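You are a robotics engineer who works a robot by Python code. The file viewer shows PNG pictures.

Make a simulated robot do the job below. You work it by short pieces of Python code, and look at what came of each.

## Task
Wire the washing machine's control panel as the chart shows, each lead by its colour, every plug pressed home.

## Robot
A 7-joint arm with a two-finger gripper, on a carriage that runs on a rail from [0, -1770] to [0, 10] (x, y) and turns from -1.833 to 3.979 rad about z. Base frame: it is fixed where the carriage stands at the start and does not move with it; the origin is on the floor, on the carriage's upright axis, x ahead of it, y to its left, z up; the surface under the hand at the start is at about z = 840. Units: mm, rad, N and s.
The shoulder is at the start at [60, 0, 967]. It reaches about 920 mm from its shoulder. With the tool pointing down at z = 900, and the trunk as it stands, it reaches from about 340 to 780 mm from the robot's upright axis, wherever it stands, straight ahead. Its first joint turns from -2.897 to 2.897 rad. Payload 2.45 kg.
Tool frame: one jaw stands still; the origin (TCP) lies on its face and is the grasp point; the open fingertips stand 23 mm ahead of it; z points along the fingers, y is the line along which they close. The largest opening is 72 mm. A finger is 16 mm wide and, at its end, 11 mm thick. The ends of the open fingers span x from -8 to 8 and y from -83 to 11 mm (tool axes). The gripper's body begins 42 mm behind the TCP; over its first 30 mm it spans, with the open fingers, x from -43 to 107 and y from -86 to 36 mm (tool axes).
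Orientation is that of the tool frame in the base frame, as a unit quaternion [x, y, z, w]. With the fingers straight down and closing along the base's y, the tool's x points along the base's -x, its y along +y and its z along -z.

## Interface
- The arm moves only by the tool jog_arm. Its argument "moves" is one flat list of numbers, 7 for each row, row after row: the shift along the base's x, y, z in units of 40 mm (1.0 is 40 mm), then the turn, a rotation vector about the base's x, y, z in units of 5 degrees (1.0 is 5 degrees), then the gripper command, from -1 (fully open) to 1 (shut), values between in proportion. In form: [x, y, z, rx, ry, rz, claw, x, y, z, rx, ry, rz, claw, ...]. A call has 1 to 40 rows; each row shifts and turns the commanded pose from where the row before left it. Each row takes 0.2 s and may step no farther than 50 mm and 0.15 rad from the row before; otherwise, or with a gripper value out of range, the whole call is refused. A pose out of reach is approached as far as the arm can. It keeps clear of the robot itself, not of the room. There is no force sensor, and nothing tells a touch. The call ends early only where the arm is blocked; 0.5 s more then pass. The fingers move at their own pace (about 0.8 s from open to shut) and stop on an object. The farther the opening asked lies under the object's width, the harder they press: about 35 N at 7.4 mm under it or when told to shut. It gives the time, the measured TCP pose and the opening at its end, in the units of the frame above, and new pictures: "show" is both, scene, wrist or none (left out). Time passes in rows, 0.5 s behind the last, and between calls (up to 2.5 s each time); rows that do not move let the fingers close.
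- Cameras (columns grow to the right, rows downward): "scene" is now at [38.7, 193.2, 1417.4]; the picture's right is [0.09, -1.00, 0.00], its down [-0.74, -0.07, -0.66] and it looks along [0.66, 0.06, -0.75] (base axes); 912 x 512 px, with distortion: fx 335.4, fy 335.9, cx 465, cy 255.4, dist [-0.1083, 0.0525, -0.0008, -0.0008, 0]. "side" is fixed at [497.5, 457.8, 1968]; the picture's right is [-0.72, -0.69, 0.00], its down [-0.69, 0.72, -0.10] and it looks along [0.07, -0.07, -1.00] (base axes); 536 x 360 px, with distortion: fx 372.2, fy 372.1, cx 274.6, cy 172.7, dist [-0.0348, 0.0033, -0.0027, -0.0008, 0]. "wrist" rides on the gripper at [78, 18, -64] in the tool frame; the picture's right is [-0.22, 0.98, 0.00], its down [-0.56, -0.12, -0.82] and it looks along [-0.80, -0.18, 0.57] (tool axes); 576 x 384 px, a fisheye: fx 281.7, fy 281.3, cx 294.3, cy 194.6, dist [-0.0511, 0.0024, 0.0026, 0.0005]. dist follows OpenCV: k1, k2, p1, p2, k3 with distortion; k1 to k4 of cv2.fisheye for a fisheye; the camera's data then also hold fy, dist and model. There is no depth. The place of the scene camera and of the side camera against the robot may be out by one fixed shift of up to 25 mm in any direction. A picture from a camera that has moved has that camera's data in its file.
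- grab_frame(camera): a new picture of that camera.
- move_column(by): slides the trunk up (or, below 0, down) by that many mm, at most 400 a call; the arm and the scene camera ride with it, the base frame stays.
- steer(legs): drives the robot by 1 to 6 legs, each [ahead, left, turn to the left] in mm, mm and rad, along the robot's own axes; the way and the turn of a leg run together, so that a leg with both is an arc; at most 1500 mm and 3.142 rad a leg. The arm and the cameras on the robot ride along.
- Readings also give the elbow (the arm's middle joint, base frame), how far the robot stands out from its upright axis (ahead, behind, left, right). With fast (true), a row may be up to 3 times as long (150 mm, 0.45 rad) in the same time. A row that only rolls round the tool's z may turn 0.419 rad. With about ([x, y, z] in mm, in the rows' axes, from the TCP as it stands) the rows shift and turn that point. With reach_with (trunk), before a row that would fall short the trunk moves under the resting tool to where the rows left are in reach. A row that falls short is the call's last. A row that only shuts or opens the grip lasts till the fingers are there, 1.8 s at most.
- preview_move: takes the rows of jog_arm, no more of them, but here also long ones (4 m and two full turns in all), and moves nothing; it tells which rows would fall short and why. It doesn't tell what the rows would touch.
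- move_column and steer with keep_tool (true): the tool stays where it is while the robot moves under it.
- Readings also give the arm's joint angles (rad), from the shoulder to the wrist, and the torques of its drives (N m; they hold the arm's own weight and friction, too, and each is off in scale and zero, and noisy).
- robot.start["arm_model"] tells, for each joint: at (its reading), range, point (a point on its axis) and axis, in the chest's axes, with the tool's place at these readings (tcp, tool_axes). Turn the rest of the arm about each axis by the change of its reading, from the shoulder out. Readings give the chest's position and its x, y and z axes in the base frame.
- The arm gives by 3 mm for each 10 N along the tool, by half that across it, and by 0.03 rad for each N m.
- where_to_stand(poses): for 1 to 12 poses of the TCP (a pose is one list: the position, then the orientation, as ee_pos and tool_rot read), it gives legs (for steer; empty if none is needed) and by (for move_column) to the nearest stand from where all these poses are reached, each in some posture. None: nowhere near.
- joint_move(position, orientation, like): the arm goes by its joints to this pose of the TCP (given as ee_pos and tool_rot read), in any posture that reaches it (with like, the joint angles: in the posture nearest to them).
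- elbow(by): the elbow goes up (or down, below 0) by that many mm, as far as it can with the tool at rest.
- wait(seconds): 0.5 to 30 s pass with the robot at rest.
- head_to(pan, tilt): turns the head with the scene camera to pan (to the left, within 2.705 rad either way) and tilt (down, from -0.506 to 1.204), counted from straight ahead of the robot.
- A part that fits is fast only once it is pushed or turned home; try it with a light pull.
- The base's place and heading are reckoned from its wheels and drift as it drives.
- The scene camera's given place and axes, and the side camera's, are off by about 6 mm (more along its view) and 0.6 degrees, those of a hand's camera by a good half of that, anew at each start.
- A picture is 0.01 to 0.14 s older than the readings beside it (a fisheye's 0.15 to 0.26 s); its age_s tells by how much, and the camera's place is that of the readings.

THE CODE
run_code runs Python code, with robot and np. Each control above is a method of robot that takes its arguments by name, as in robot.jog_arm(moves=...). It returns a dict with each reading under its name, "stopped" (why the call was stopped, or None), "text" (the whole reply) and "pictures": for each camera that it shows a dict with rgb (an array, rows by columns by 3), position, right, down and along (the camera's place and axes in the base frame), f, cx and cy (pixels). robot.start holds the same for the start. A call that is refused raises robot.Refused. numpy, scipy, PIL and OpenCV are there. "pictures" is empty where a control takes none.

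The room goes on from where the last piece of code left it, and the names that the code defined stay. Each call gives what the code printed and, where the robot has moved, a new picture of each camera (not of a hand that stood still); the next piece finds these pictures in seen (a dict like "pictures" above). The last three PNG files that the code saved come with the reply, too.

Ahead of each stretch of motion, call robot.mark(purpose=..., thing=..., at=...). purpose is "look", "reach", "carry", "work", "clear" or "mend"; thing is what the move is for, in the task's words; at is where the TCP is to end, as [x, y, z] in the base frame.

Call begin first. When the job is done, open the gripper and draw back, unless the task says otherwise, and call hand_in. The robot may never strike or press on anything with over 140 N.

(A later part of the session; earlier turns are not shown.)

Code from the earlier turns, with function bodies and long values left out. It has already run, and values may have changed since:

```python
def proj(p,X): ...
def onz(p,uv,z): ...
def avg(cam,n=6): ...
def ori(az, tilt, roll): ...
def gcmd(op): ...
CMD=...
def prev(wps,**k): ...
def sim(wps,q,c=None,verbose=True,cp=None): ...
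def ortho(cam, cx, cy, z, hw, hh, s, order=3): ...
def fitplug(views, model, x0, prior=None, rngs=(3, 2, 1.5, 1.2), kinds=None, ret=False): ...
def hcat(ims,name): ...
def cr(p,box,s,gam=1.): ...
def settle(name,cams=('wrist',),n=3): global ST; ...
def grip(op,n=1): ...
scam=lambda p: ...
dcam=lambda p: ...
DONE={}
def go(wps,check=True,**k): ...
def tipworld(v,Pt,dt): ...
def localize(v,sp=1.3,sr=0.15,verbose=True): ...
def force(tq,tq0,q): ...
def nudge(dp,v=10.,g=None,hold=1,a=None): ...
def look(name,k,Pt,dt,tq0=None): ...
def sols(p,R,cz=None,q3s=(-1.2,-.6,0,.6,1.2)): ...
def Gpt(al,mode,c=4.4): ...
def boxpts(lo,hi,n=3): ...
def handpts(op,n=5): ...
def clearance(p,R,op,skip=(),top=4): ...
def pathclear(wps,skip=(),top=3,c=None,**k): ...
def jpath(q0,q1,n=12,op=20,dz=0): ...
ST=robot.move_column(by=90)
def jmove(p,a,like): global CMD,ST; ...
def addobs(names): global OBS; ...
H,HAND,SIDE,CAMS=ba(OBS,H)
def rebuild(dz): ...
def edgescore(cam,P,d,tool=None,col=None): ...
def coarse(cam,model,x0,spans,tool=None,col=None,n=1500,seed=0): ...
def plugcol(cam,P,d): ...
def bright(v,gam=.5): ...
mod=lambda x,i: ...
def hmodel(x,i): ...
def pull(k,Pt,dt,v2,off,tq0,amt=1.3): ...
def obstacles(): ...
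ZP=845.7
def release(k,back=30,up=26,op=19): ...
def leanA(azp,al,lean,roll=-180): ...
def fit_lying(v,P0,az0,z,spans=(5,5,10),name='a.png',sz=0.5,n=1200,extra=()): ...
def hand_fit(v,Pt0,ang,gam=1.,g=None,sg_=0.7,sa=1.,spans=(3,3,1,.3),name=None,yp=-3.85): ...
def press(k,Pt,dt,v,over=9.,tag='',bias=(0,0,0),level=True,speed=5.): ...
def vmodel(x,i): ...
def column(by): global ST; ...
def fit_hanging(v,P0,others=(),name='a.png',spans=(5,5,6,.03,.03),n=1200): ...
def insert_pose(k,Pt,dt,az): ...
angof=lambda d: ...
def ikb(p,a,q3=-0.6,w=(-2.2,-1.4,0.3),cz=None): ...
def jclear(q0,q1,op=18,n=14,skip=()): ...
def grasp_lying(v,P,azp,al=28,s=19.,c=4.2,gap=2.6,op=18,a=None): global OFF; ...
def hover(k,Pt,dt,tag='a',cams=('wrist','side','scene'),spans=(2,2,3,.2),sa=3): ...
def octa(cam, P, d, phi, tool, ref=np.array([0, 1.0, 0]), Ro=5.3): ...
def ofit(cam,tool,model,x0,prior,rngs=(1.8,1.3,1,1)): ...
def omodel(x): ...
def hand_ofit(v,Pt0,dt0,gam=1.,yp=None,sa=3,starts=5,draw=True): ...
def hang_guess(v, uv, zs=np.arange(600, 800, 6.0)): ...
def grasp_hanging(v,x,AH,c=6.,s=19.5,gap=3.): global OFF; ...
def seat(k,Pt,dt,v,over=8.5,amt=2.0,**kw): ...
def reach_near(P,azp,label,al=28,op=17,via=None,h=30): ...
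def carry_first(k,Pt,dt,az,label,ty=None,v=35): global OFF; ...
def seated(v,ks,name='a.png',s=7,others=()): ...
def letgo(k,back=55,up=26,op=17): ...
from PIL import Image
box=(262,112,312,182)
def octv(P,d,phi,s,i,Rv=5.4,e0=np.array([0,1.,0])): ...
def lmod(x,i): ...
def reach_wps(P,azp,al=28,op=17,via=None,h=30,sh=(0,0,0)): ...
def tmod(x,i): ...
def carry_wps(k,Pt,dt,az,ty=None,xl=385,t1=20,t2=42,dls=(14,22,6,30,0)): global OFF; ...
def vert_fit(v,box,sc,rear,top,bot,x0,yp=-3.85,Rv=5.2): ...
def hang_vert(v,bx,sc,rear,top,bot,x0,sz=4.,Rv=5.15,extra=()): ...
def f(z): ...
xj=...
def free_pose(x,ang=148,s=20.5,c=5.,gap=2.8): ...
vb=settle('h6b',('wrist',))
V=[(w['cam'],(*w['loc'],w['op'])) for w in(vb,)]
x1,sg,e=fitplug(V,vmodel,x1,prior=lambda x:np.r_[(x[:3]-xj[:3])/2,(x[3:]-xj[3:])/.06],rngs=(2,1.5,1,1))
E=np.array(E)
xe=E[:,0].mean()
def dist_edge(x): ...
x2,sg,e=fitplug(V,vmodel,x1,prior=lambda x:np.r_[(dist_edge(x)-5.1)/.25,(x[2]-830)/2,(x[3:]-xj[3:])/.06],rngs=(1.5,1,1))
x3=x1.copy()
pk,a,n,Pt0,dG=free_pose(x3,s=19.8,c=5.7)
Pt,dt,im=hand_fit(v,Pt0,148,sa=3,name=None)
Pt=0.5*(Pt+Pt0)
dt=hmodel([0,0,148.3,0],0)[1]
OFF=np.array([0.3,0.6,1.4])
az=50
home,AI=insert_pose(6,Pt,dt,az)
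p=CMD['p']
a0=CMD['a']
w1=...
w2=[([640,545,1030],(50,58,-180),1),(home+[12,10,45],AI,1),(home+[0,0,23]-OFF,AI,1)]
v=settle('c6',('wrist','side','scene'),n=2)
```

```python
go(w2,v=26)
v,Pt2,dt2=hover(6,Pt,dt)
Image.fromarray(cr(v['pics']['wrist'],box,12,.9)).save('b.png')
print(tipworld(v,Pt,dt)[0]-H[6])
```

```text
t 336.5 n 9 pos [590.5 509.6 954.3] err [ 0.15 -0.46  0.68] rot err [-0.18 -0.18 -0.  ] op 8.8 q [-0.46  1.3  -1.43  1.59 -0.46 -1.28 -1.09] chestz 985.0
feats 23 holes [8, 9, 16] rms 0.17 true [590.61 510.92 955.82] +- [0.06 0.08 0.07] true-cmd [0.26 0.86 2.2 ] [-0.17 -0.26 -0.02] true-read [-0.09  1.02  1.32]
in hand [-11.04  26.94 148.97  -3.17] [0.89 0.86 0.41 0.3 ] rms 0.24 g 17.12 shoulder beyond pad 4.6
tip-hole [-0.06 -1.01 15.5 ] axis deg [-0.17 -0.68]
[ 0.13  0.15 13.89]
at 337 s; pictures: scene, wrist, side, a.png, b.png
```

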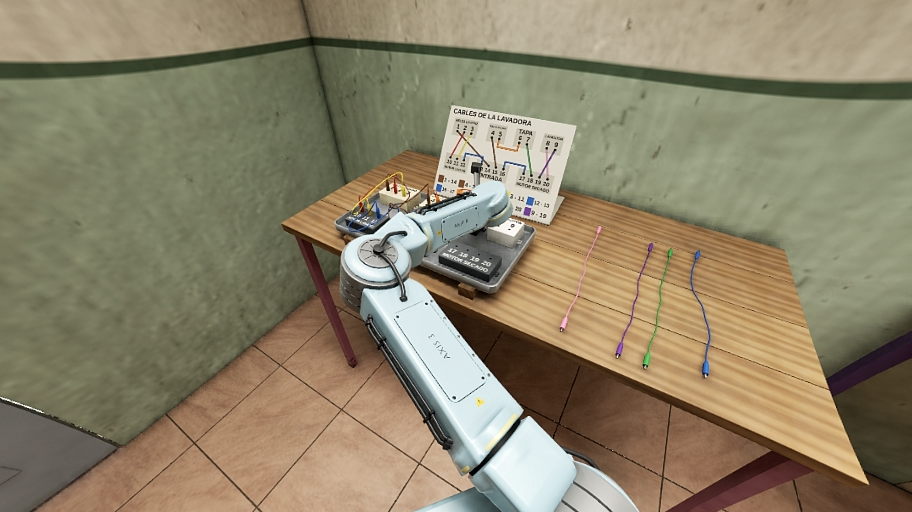

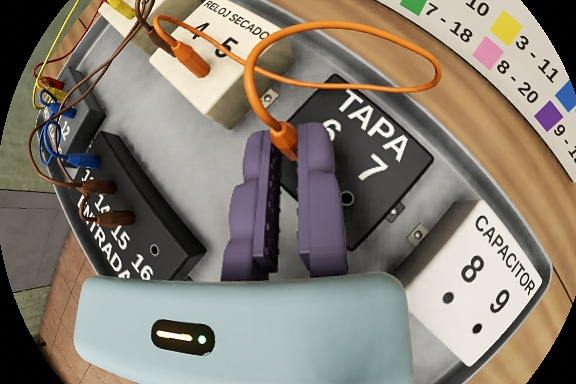

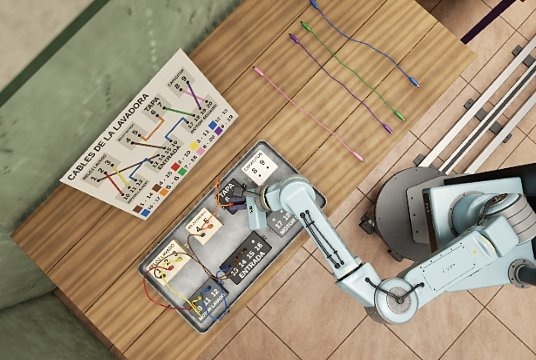

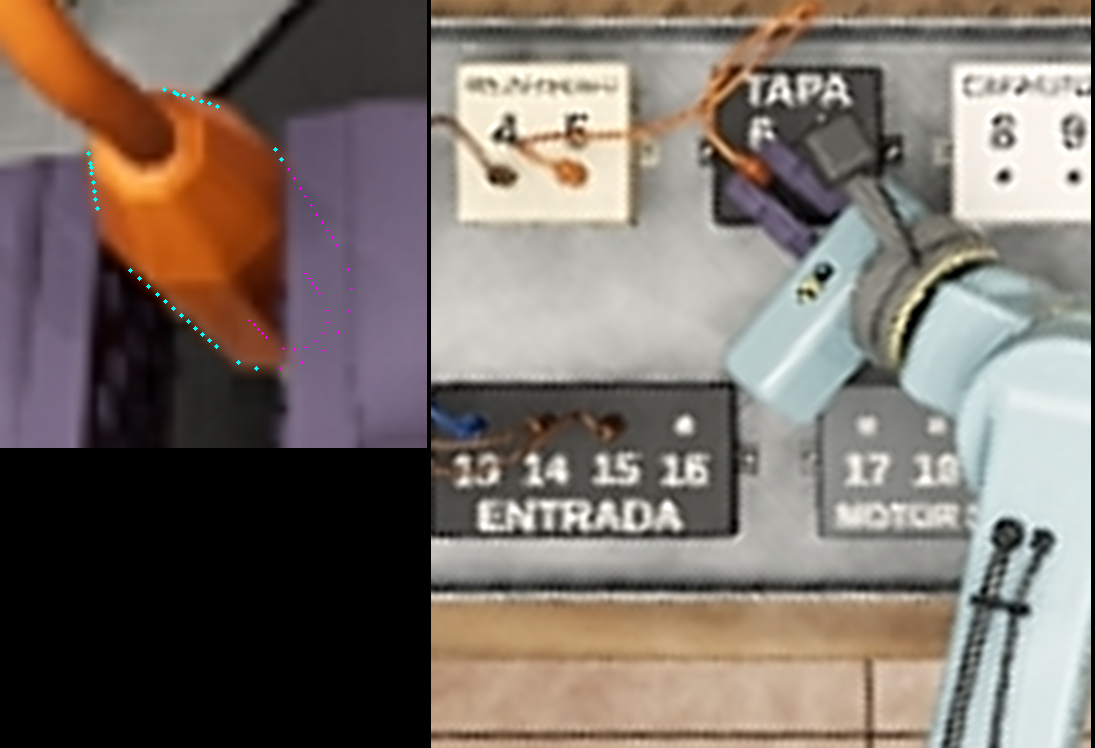

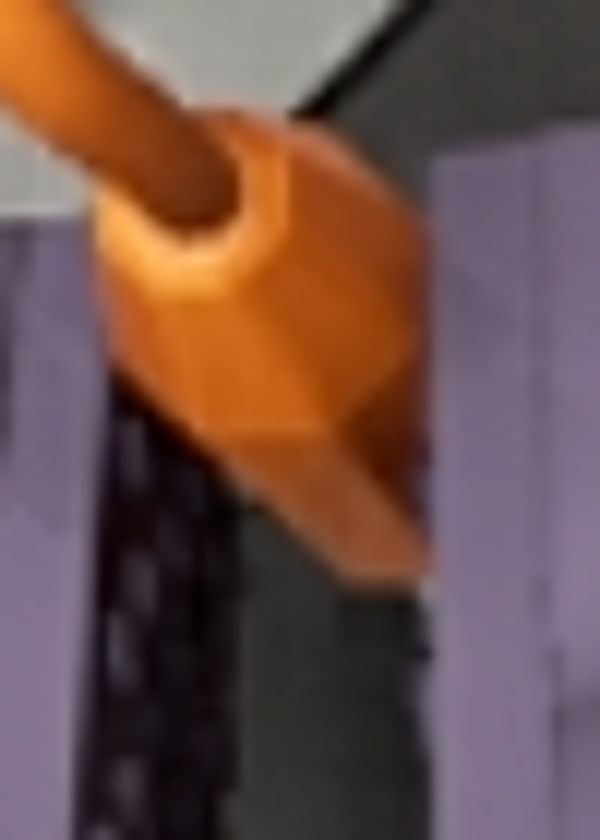

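```python
Pv,dv=vert_fit(v,box,12,(192,200),[(0,(200,438)),(1,(325,435)),(2,(418,345))],[(0,(345,582))],[Pt[0],Pt[2],148.3])
print(tipworld(v,Pv,dv)[0]-H[6])
Pt=0.5*(Pt+Pv); dt=hmodel([0,0,0.5*(148.3+angof(dv)),0],0)[1]
ok=seat(6,Pt,dt,v); print(ok)
```

```text
vert [-13.06  28.53 149.71  -3.68   2.1 ] [0.77 0.69 0.47 0.19 0.02] cost 2.7 g 18.05 tip [-21.61  -3.68  33.53]
[-0.33 -0.56 12.94]
i6_p nf 19 tip-hole [-0.03  0.32 -9.81] axis [0.5  1.36] true-cmd [-0.1   0.36 10.42] F [ 3.79  4.92 17.59] [  1.48 -15.52  -2.69   0.32] op 8.8
   lag [-0.36 -0.5   8.22]
in hand [-11.56  27.5  149.37  -3.38] [0.98 0.98 0.45 0.34] rms 0.23 g 17.62 shoulder beyond pad 5.4
i6_q nf 18 tip-hole [-0.12  0.18 -9.77] axis [-0.15  0.37] true-cmd [0.61 1.31 0.63] F [ 4.88  5.12 -1.42] [  1.03 -26.42 -10.41  -1.82] op 8.8
   lag [ 0.35  0.45 -1.57]
True
at 341 s; pictures: scene, wrist, side, a.png
```

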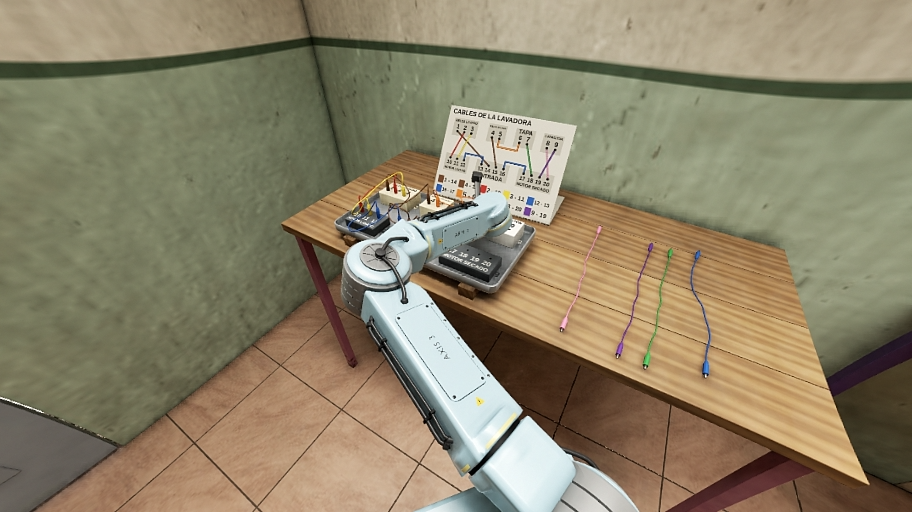

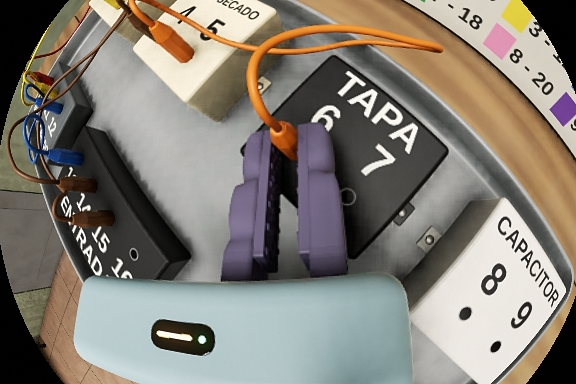

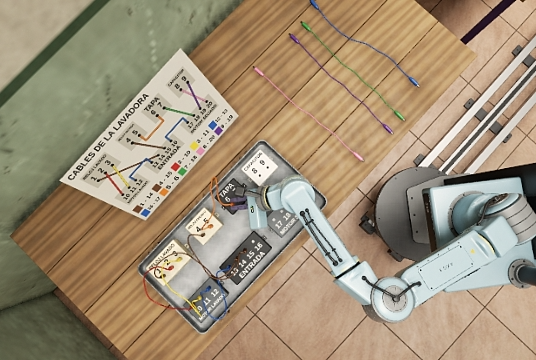

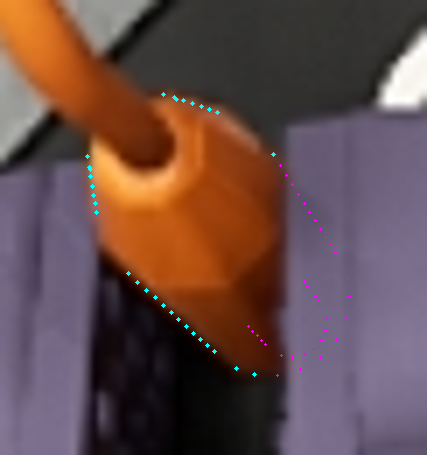

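```python
DONE[6]='orange'; v=letgo(6,back=50,up=32,op=16); seated(v,[6,5])
sc=avg('scene',4); sd=v['pics']['side']
hcat([ortho(dcam(sd),520,560,915,200,170,2.2),ortho(dcam(sd),470,-90,845.7,60,90,4),ortho(scam(sc),470,-90,845.7,60,90,4)],'c.png')
```

```text
opening 15.4 None
t 343.4 n 4 pos [560.  468.7 963.2] err [ 0.13 -0.62  0.82] rot err [ 0.23 -0.2   0.  ] op 15.4 q [-0.51  1.24 -1.43  1.79 -0.4  -1.39 -1.18] chestz 985.1
feats 24 holes [8, 9, 16] rms 0.15 true [560.18 469.65 963.58] +- [0.09 0.11 0.1 ] true-cmd [0.32 0.34 1.2 ] [ 0.21 -0.17 -0.02] true-read [0.38 1.25 0.58]
6 orange shoulder above block 0.88 +- 0.83 tilt [1.6 1.3] rms 0.31
5 orange shoulder above block -0.37 +- 0.61 tilt [-0.8 -2. ] rms 0.22
at 344 s; pictures: scene, wrist, side, a.png, c.png
```

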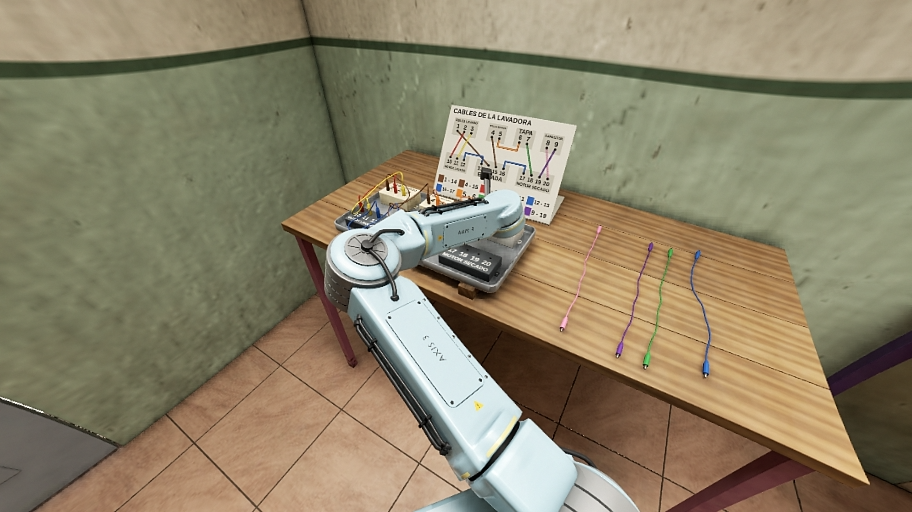

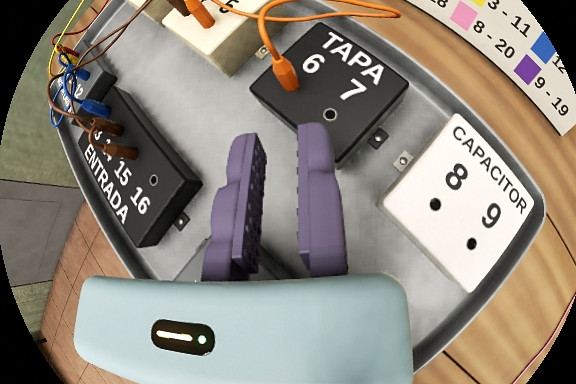

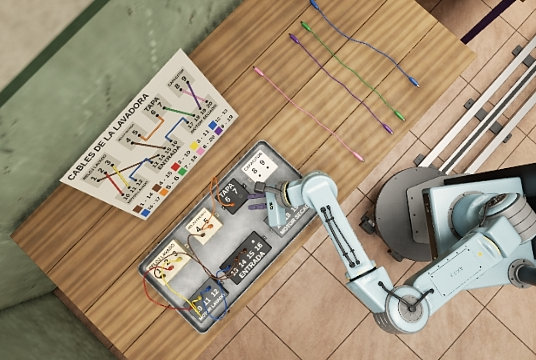

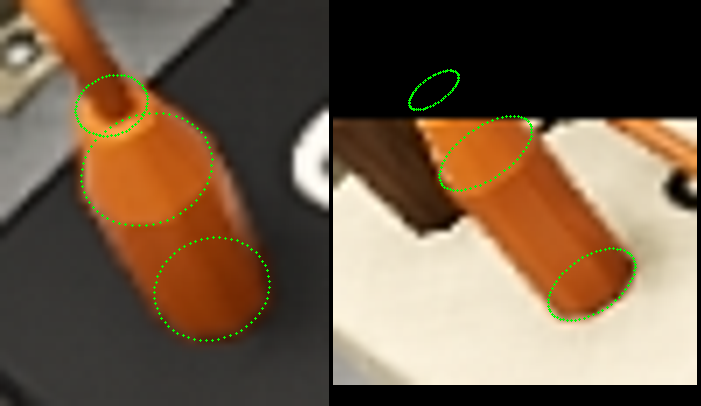

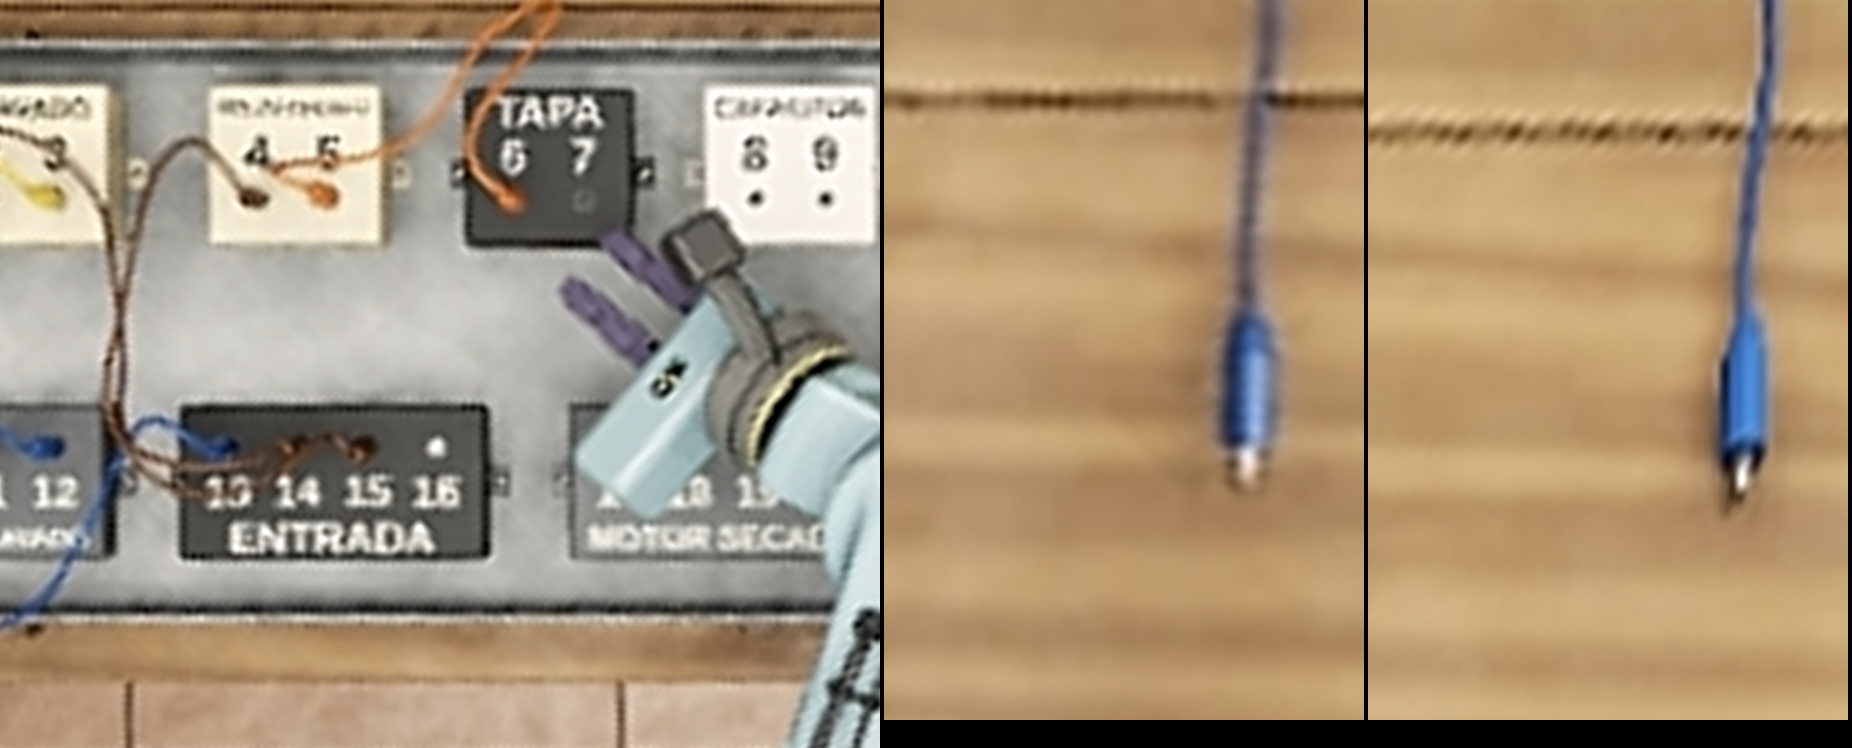

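```python
Pn=np.array([447,-122.,ZP]); wps,pk=reach_wps(Pn,178.5,via=((.35,1035,42),(.7,1010,8)))
robot.mark(purpose="reach",thing="near plug of the blue lead 16-17",at=[float(a) for a in pk])
go(wps,v=45); v=settle('n16',('wrist',)); localize(v)
Pn,azp,im=fit_lying(v,Pn,178.5,ZP,spans=(4,4,5),name='a.png')
```

```text
dl 8 (18, 'every row is in reach') [(32.1, 'fix', 'table'), (32.1, 'mov', 'table'), (40.6, 'fix', 'blk8')]
t 347.7 n 17 pos [ 469.7 -128.5  897.4] err [0.14 0.59 1.84] rot err [ 0.08  0.02 -0.06] op 16.9 q [ 0.5   1.27 -1.42  1.66 -1.69 -1.94 -0.55] chestz 985.4
feats 0 holes [] rms 0.00 true [ 471.3  -127.93  897.91] +- [1.3 1.3 1.3] true-cmd [1.74 1.17 2.35] [-0.11  0.03 -0.06] true-read [0.8  1.27 0.11]
plug [ 448.21 -121.62  178.25  846.64] [0.44 0.11 0.2  0.29] rms 0.30 score 15.0
at 348 s; pictures: scene, wrist, side, a.png
```

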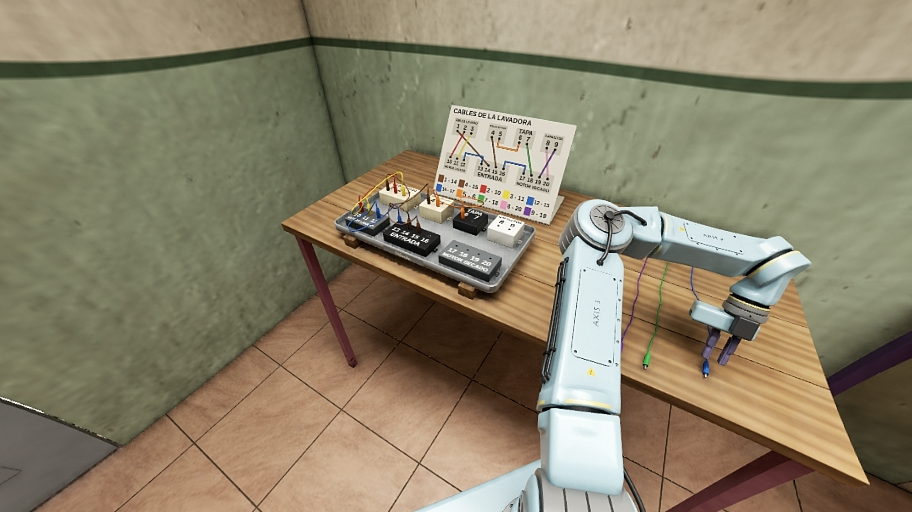

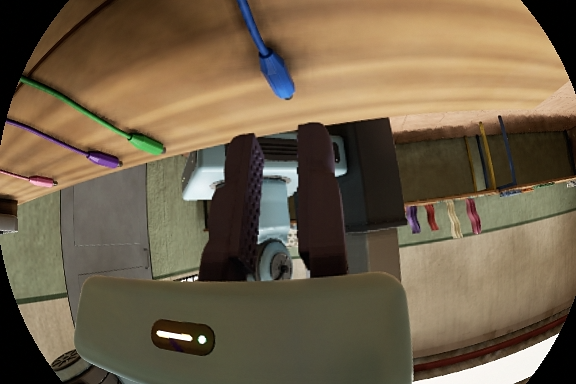

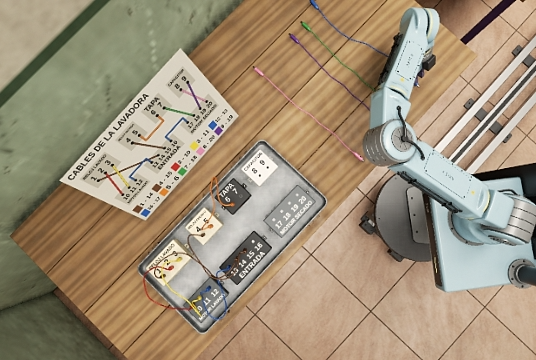

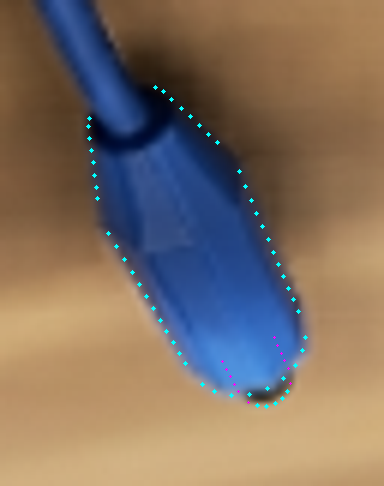

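```python
Pt0,dG=grasp_lying(v,Pn,azp,op=17,c=4.6,s=19.5)
v=settle('g16',('wrist',)); print('expected',Pt0)
Pt,dt,im=hand_fit(v,Pt0,152,gam=.6,name=None); hcat([im,cr(v['pics']['wrist'],box,10,.7)],'a.png')
Pt=0.5*(Pt+Pt0); dt=dG
def carry2(k,Pt,dt,az,ty,ytop=None,dls=(14,22,6,30,0)):
    global OFF
    OFF=np.array([1.0,0.8,1.3]); home,AI=insert_pose(k,Pt,dt,az); print(home,AI,clearance(home,ori(*AI),9,top=3)); p=CMD['p']; a0=CMD['a'][0]
    y1=ty-45*np.sin(np.radians(az)); ya=ytop if ytop is not None else p[1]+25; xl=385
    aa=lambda x,y:np.degrees(np.arctan2(y-54,x-38))
    for dl in dls:
        wps=[(p+[-6,0,60],(a0,-18,-180),1),([0.5*(p[0]+xl),p[1]+8,1070],(a0*.6+aa(430,p[1])*.2+dl*.4,4,-180),1),([xl,ya,1220],(aa(xl,ya)*.6+dl,20,-180),1)]
        if y1-ya>300: ym=ya+0.55*(y1-55-ya); wps.append(([335,ym,1210],(min(aa(335,ym)*.8+dl,az+14),40,-180),1))
        wps+=[([312,y1-45,1090],(max(az+dl*.4,aa(312,y1-45)-8),54,-180),1),([348,y1,1025],(az+3,61,-180),1),([home[0]-48,y1*.4+home[1]*.6,home[2]+56],AI,1),(home+[0,0,24]-OFF,AI,1)]
        t=prev(wps+[(home-[0,0,9],AI,1)],v=44)
        print(dl,t)
        if 'every row' in t[1]: break
    print(pathclear(wps,skip=('table',))); return wps,home
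wps,home=carry2(16,Pt,dt,40,ty=565,ytop=-105); q=sim(wps,ST['joint angles'])
```

```text
grasp [ 471.24 -128.83  866.1 ] [(1.2, 'fix', 'table'), (1.2, 'mov', 'table'), (30.1, 'cam', 'table')]
t 349.3 n 5 pos [ 469.1 -129.2  865.2] err [-0.4   0.79  1.45] rot err [-0.03  0.02  0.23] op 16.9 q [ 0.51  1.32 -1.39  1.67 -1.67 -1.88 -0.58] chestz 985.4
opening 8.7 None
expected [-11.38  -3.9   28.09]
in hand [-10.56  27.42 150.42  -3.82] [0.75 0.75 0.39 0.25] rms 0.31 g 19.25 shoulder beyond pad 4.4
[474.06 547.38 925.53] (40, np.float64(62.0), -180) [(4.9, 'fix', 'blk13'), (4.9, 'mov', 'blk13'), (10.7, 'box', 'blk17')]
14 (31, 'every row is in reach')
[(14.1, 'mov', 'plug15'), (28.7, 'fix', 'plug15'), (28.9, 'fix', 'blk13')]
[ 463.5  -129.99  923.75] (np.float64(-1.7539607092923575), -18, -180) [ 0.46  1.18 -1.47  1.76 -1.66 -1.82 -0.67] err 0.0 step 0.07
[np.float64(427.2476378292187), np.float64(-121.99318570977749), 1070] (np.float64(-0.4811703162047758), 4, -180) [ 0.29  0.85 -1.73  1.9  -1.69 -1.76 -0.8 ] err 0.0 step 0.08
[385, -105, 1220] (np.float64(-0.7707273933221614), 20, -180) [ 0.01  0.6  -2.07  1.79 -1.7  -1.86 -0.64] err 0.0 step 0.09
[335, np.float64(217.3410066602582), 1210] (np.float64(37.0475693679294), 40, -180) [-1.06  0.8  -2.41  2.13 -1.45 -1.72 -0.75] err 0.0 step 0.14
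[312, np.float64(491.0745575641057), 1090] (np.float64(49.916592847217935), 54, -180) [-1.22  1.11 -1.89  2.13 -0.9  -1.31 -0.83] err 0.0 step 0.09
[348, np.float64(536.0745575641057), 1025] (43, 61, -180) [-1.14  1.29 -1.73  2.09 -0.66 -1.11 -0.87] err 0.0 step 0.13
[np.float64(426.0564504567294), np.float64(542.8584939059195), np.float64(981.5311641243081)] (40, np.float64(62.0), -180) [-0.95  1.35 -1.61  1.96 -0.52 -1.06 -0.93] err 0.0 step 0.10
[473.06 546.58 948.23] (40, np.float64(62.0), -180) [-0.83  1.4  -1.54  1.86 -0.44 -1.06 -0.98] err 0.0 step 0.06
at 351 s; pictures: scene, wrist, side, a.png
```

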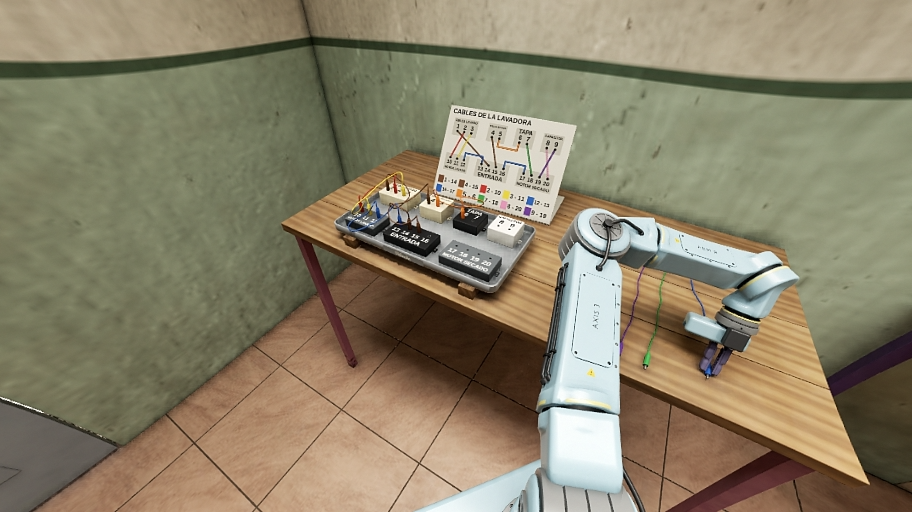

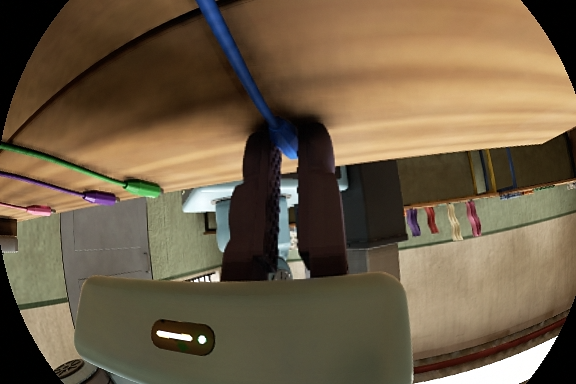

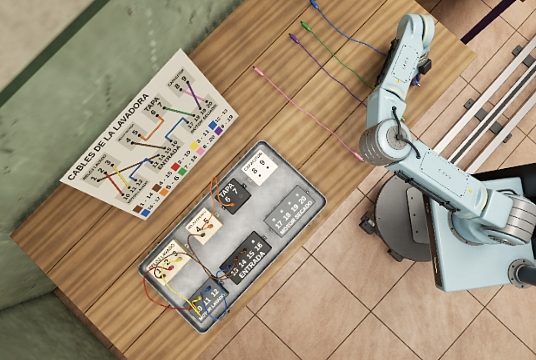

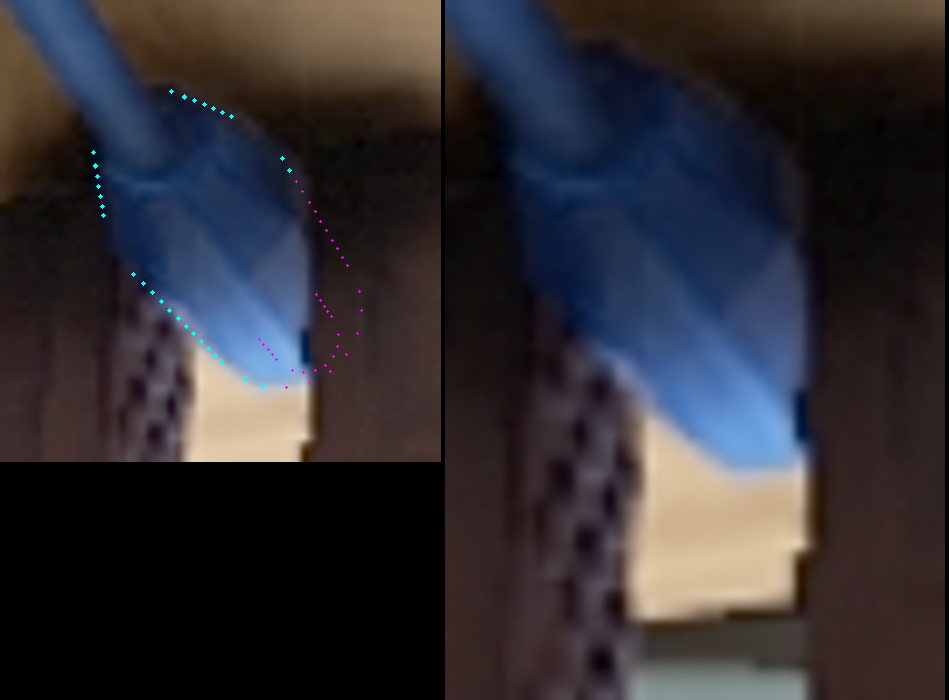

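```python
robot.mark(purpose="carry",thing="blue lead 16-17, first plug to socket 16",at=[float(a) for a in home])
go(wps,v=35)
v,Pt2,dt2=hover(16,Pt,dt)
Image.fromarray(cr(v['pics']['wrist'],box,12,.7)).save('b.png')
print(tipworld(v,Pt,dt)[0]-H[16])
```

```text
t 358.4 n 37 pos [472.2 548.5 949. ] err [-0.86  1.92  0.77] rot err [-0.2  -0.04 -0.15] op 8.7 q [-0.8   1.68 -1.81  1.86 -0.32 -1.33 -0.58] chestz 986.6
feats 26 holes [7, 17, 18, 19, 20] rms 0.12 true [473.06 547.57 949.8 ] +- [0.06 0.08 0.07] true-cmd [0.01 0.99 1.57] [-0.13 -0.1  -0.05] true-read [ 1.06 -0.63  0.4 ]
in hand [ -9.7   26.71 150.6   -3.42] [0.95 0.94 0.52 0.32] rms 0.30 g 19.03 shoulder beyond pad 3.3
tip-hole [-0.72 -0.28 15.98] axis deg [1.17 0.77]
[-0.92  0.11 14.35]
at 360 s; pictures: scene, wrist, side, a.png, b.png
```

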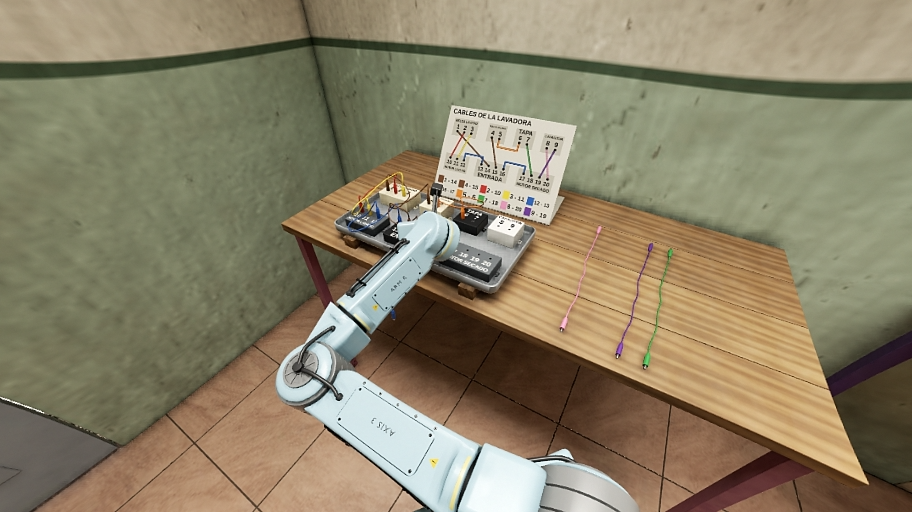

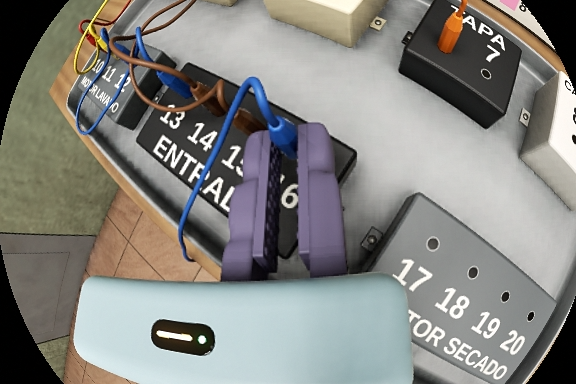

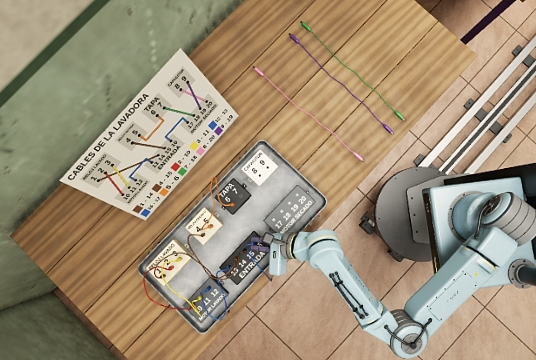

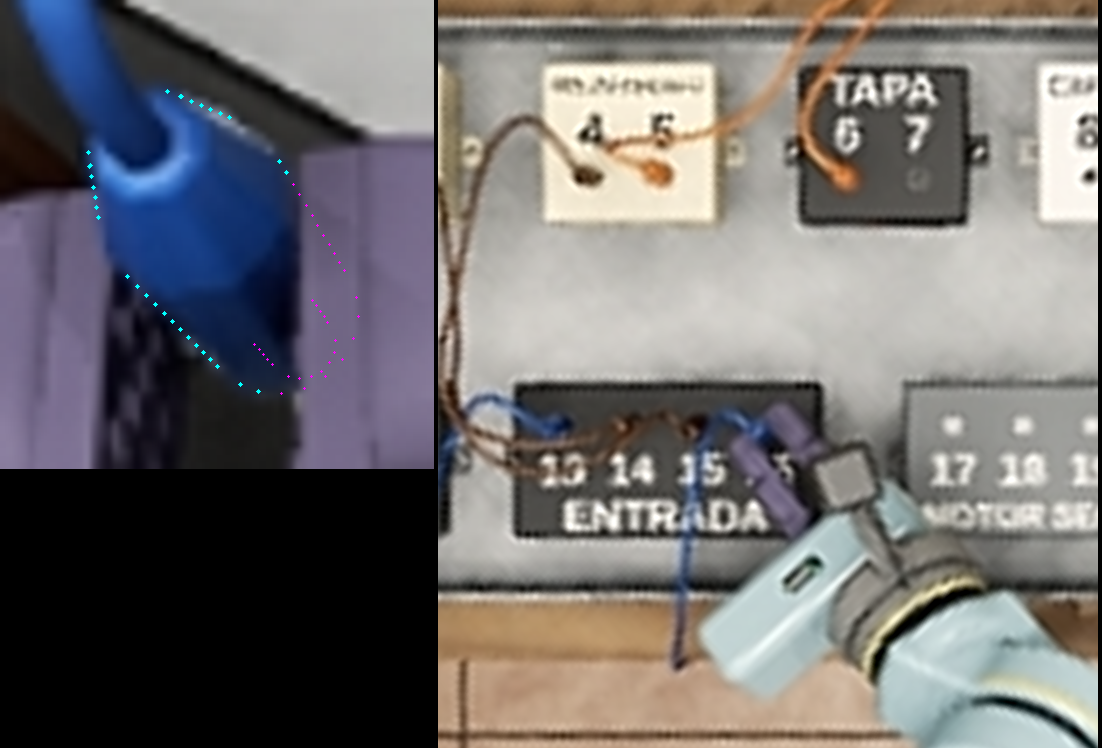

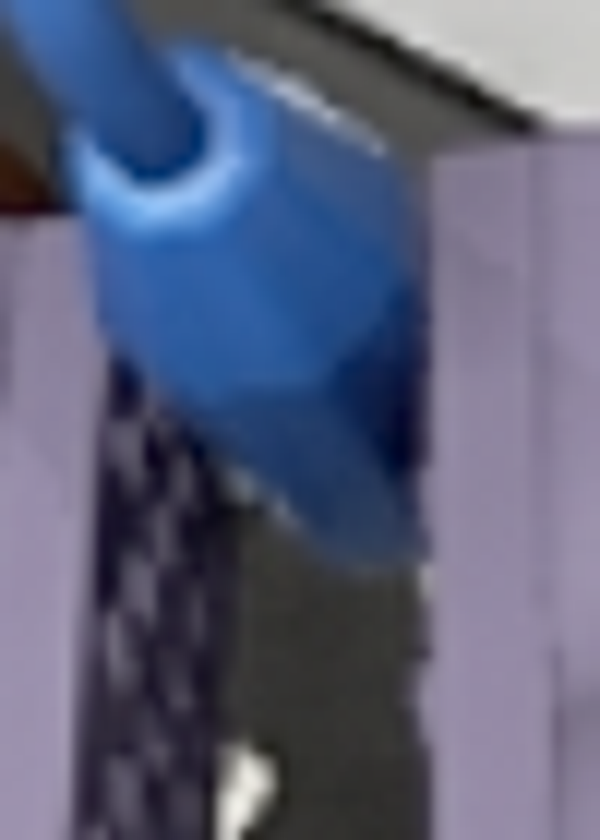

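```python
Pv,dv=vert_fit(v,box,12,(160,140),[(0,(185,400)),(1,(320,385)),(2,(408,290))],[(0,(338,568))],[Pt[0],Pt[2],152])
print(tipworld(v,Pv,dv)[0]-H[16])
Pt=0.5*(Pt+Pv); dt=hmodel([0,0,0.5*(151.5+angof(dv)),0],0)[1]
ok=seat(16,Pt,dt,v); print(ok)
```

```text
vert [-10.39  27.02 151.05  -3.63   2.02] [0.74 0.67 0.47 0.19 0.02] cost 6.3 g 18.61 tip [-19.05  -3.63  31.81]
[-0.94 -0.2  15.21]
i16_p nf 19 tip-hole [  0.11  -0.09 -10.26] axis [0.73 0.94] true-cmd [-0.35  0.41  9.4 ] F [ 2.26  1.25 16.73] [ -0.07 -16.98  -2.14  -0.62] op 8.7
   lag [-0.35 -0.58  7.83]
in hand [-10.55  26.99 151.82  -3.67] [0.79 0.83 0.45 0.28] rms 0.30 g 18.60 shoulder beyond pad 4.1
i16_q nf 20 tip-hole [  0.02  -0.21 -10.16] axis [-0.27 -0.08] true-cmd [0.56 1.38 0.15] F [-1.99  2.85 -4.33] [  2.71 -25.77 -12.52   1.96] op 8.7
   lag [ 0.55  0.39 -1.42]
True
at 364 s; pictures: scene, wrist, side, a.png
```

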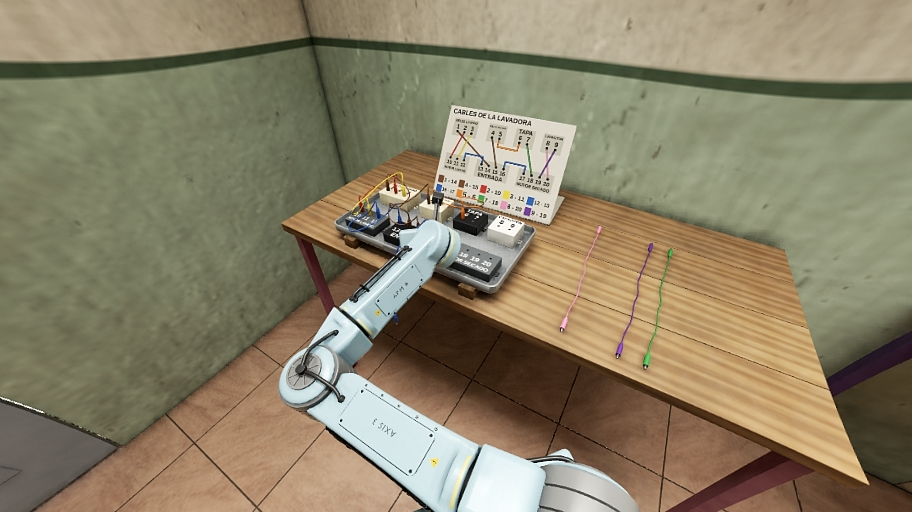

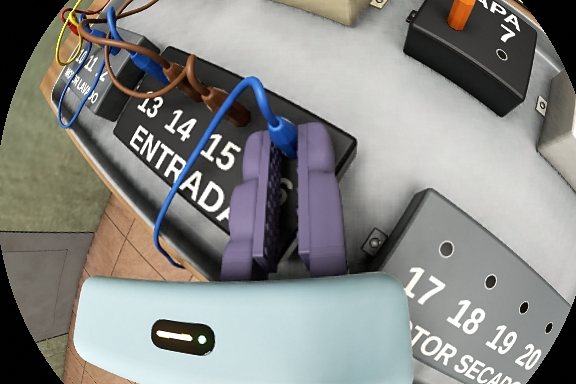

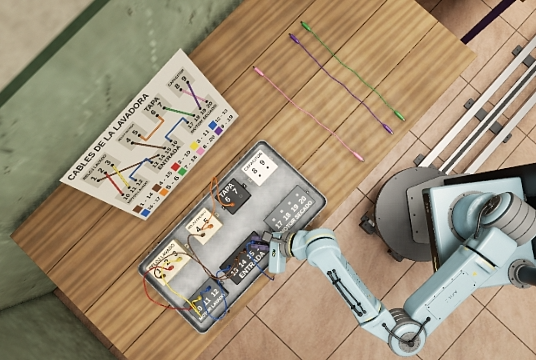

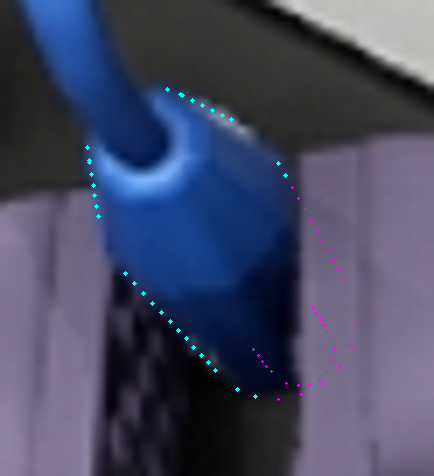

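```python
DONE[16]='blue'; v=letgo(16,op=16); seated(v,[16,15])
sc=avg('scene',4)
hcat([cr(sc,(350,270,440,350),8),ortho(dcam(v['pics']['side']),450,570,880,130,130,2.6)],'c.png')
```

```text
opening 15.7 None
t 366.1 n 4 pos [436.  510.2 950.7] err [2.5  1.32 1.  ] rot err [-0.09  0.04  0.01] op 15.7 q [-0.88  1.65 -1.79  2.05 -0.3  -1.42 -0.64] chestz 984.7
feats 26 holes [7, 8, 17, 18, 19, 20] rms 0.14 true [435.46 510.66 950.49] +- [0.08 0.09 0.1 ] true-cmd [1.95 1.78 0.79] [-0.02 -0.   -0.03] true-read [-0.24  0.36 -0.41]
16 blue shoulder above block 0.38 +- 0.48 tilt [0.4 1. ] rms 0.24
15 brown shoulder above block 0.09 +- 0.51 tilt [ 3.7 -0.4] rms 0.22
at 367 s; pictures: scene, wrist, side, a.png, c.png
```

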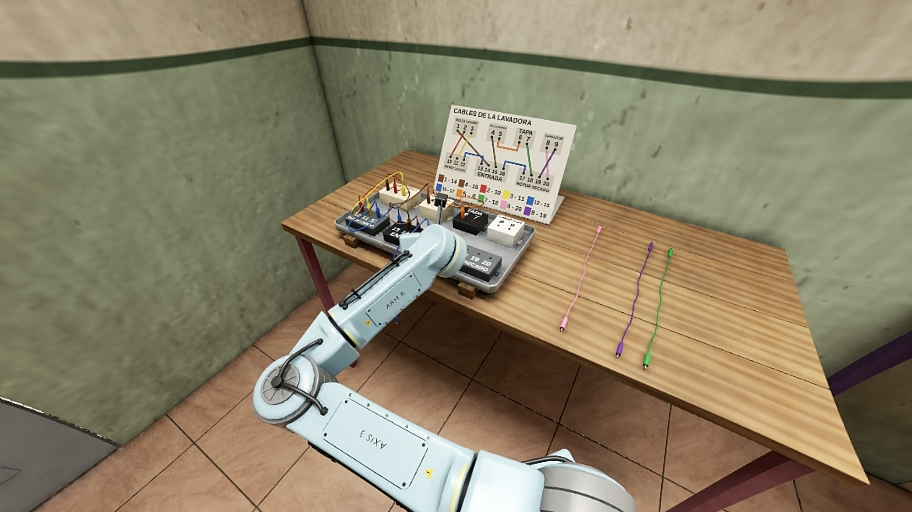

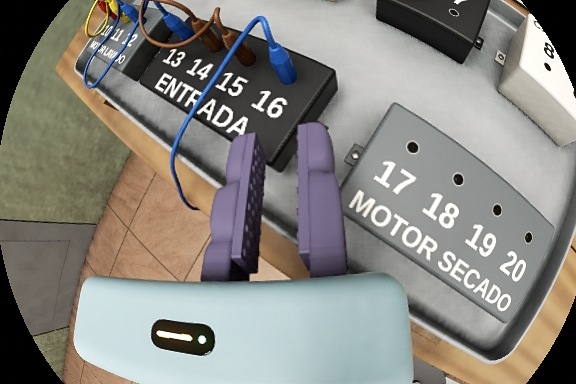

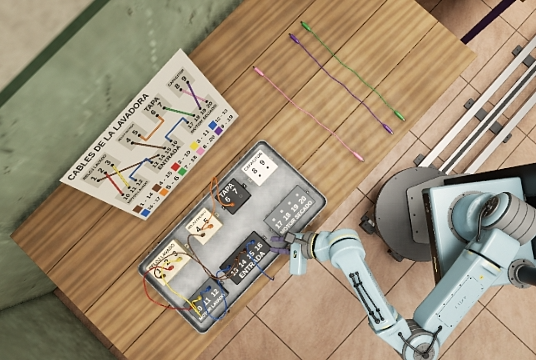

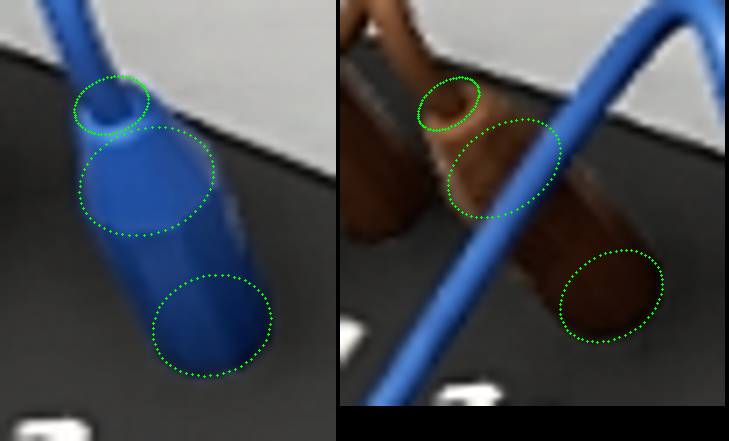

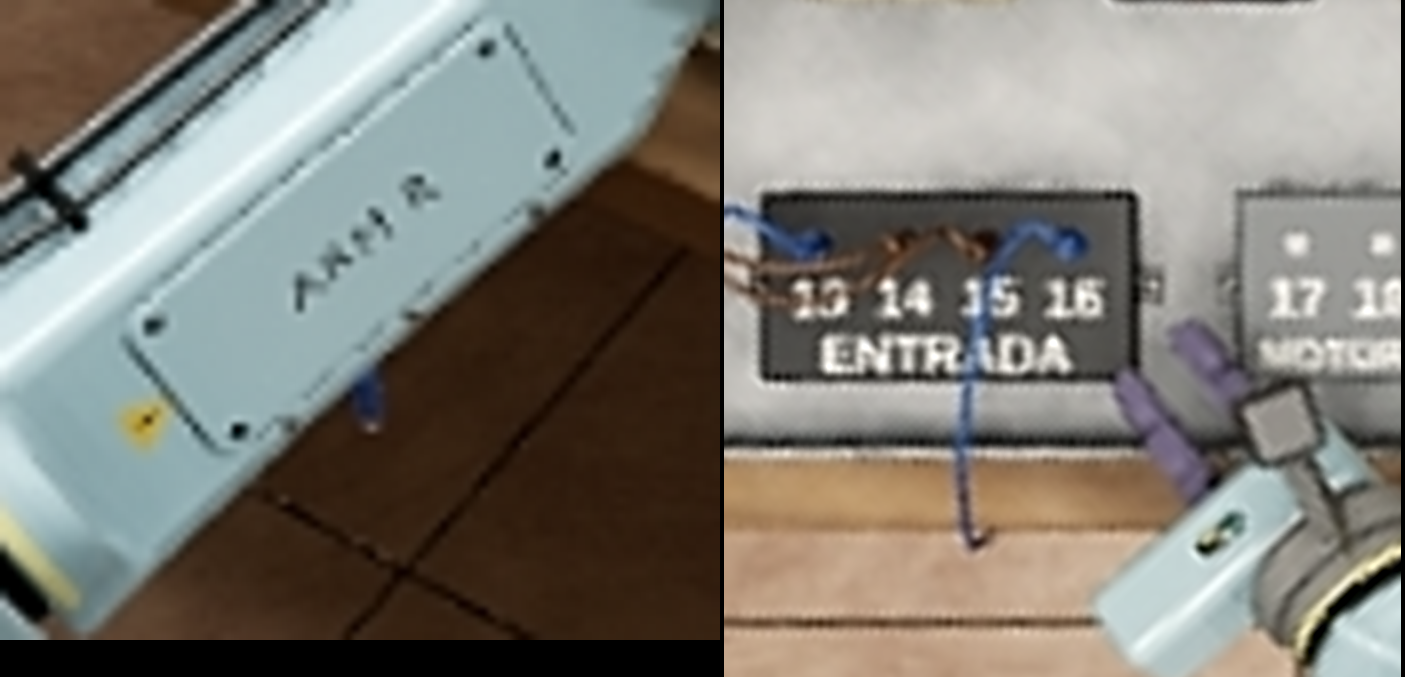

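```python
c=scam(sc)
for z in (650,660,670,680): print(z,onz(c,np.array([395.8,318.5]),z))
y=612; g26=gcmd(26)
wps=[([352,y-115,955],(42,61,-180),g26),([282,y-95,870],(42,61,-180),g26),([296,y-60,725],(38,61,-180),g26)]
print(prev(wps+[([350,y-15,672],(38,61,-180),g26)]),pathclear(wps))
robot.mark(purpose="reach",thing="free plug of the blue lead 16-17",at=[346.,598.,676.])
go(wps,v=45)
va=settle('h17a',('wrist',)); localize(va)
print(proj(va['cam'],onz(c,np.array([395.8,318.5]),665)))
fr=[robot.grab_frame(camera='wrist')['pictures']['wrist'] for i in range(2)]
robot.wait(seconds=.5); fr.append(robot.grab_frame(camera='wrist')['pictures']['wrist'])
hcat([cr(f,(230,20,330,140),5,.7) for f in [va['pics']['wrist']]+fr[1:]],'a.png')
```

```text
650 [[366.71 620.81 650.  ]]
660 [[360.94 614.49 660.  ]]
670 [[355.18 608.17 670.  ]]
680 [[349.41 601.84 680.  ]]
(11, 'every row is in reach') [(32.7, 'fix', 'blk17'), (37.1, 'mov', 'blk13'), (37.2, 'mov', 'rimF')]
t 368.8 n 9 pos [295.7 551.7 725.5] err [-0.3 -0.3  0.5] rot err [-0.09 -0.08  0.15] op 26.1 q [-1.28  1.83 -1.28  2.04 -0.09 -0.79 -0.9 ] chestz 985.2
feats 0 holes [] rms 0.00 true [296.5  551.75 726.45] +- [1.3 1.3 1.3] true-cmd [ 0.5  -0.25  1.45] [-0.1  -0.01  0.14] true-read [0.5  0.75 0.35]
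[[287.46  70.86]]
at 370 s; pictures: scene, wrist, side, a.png
```

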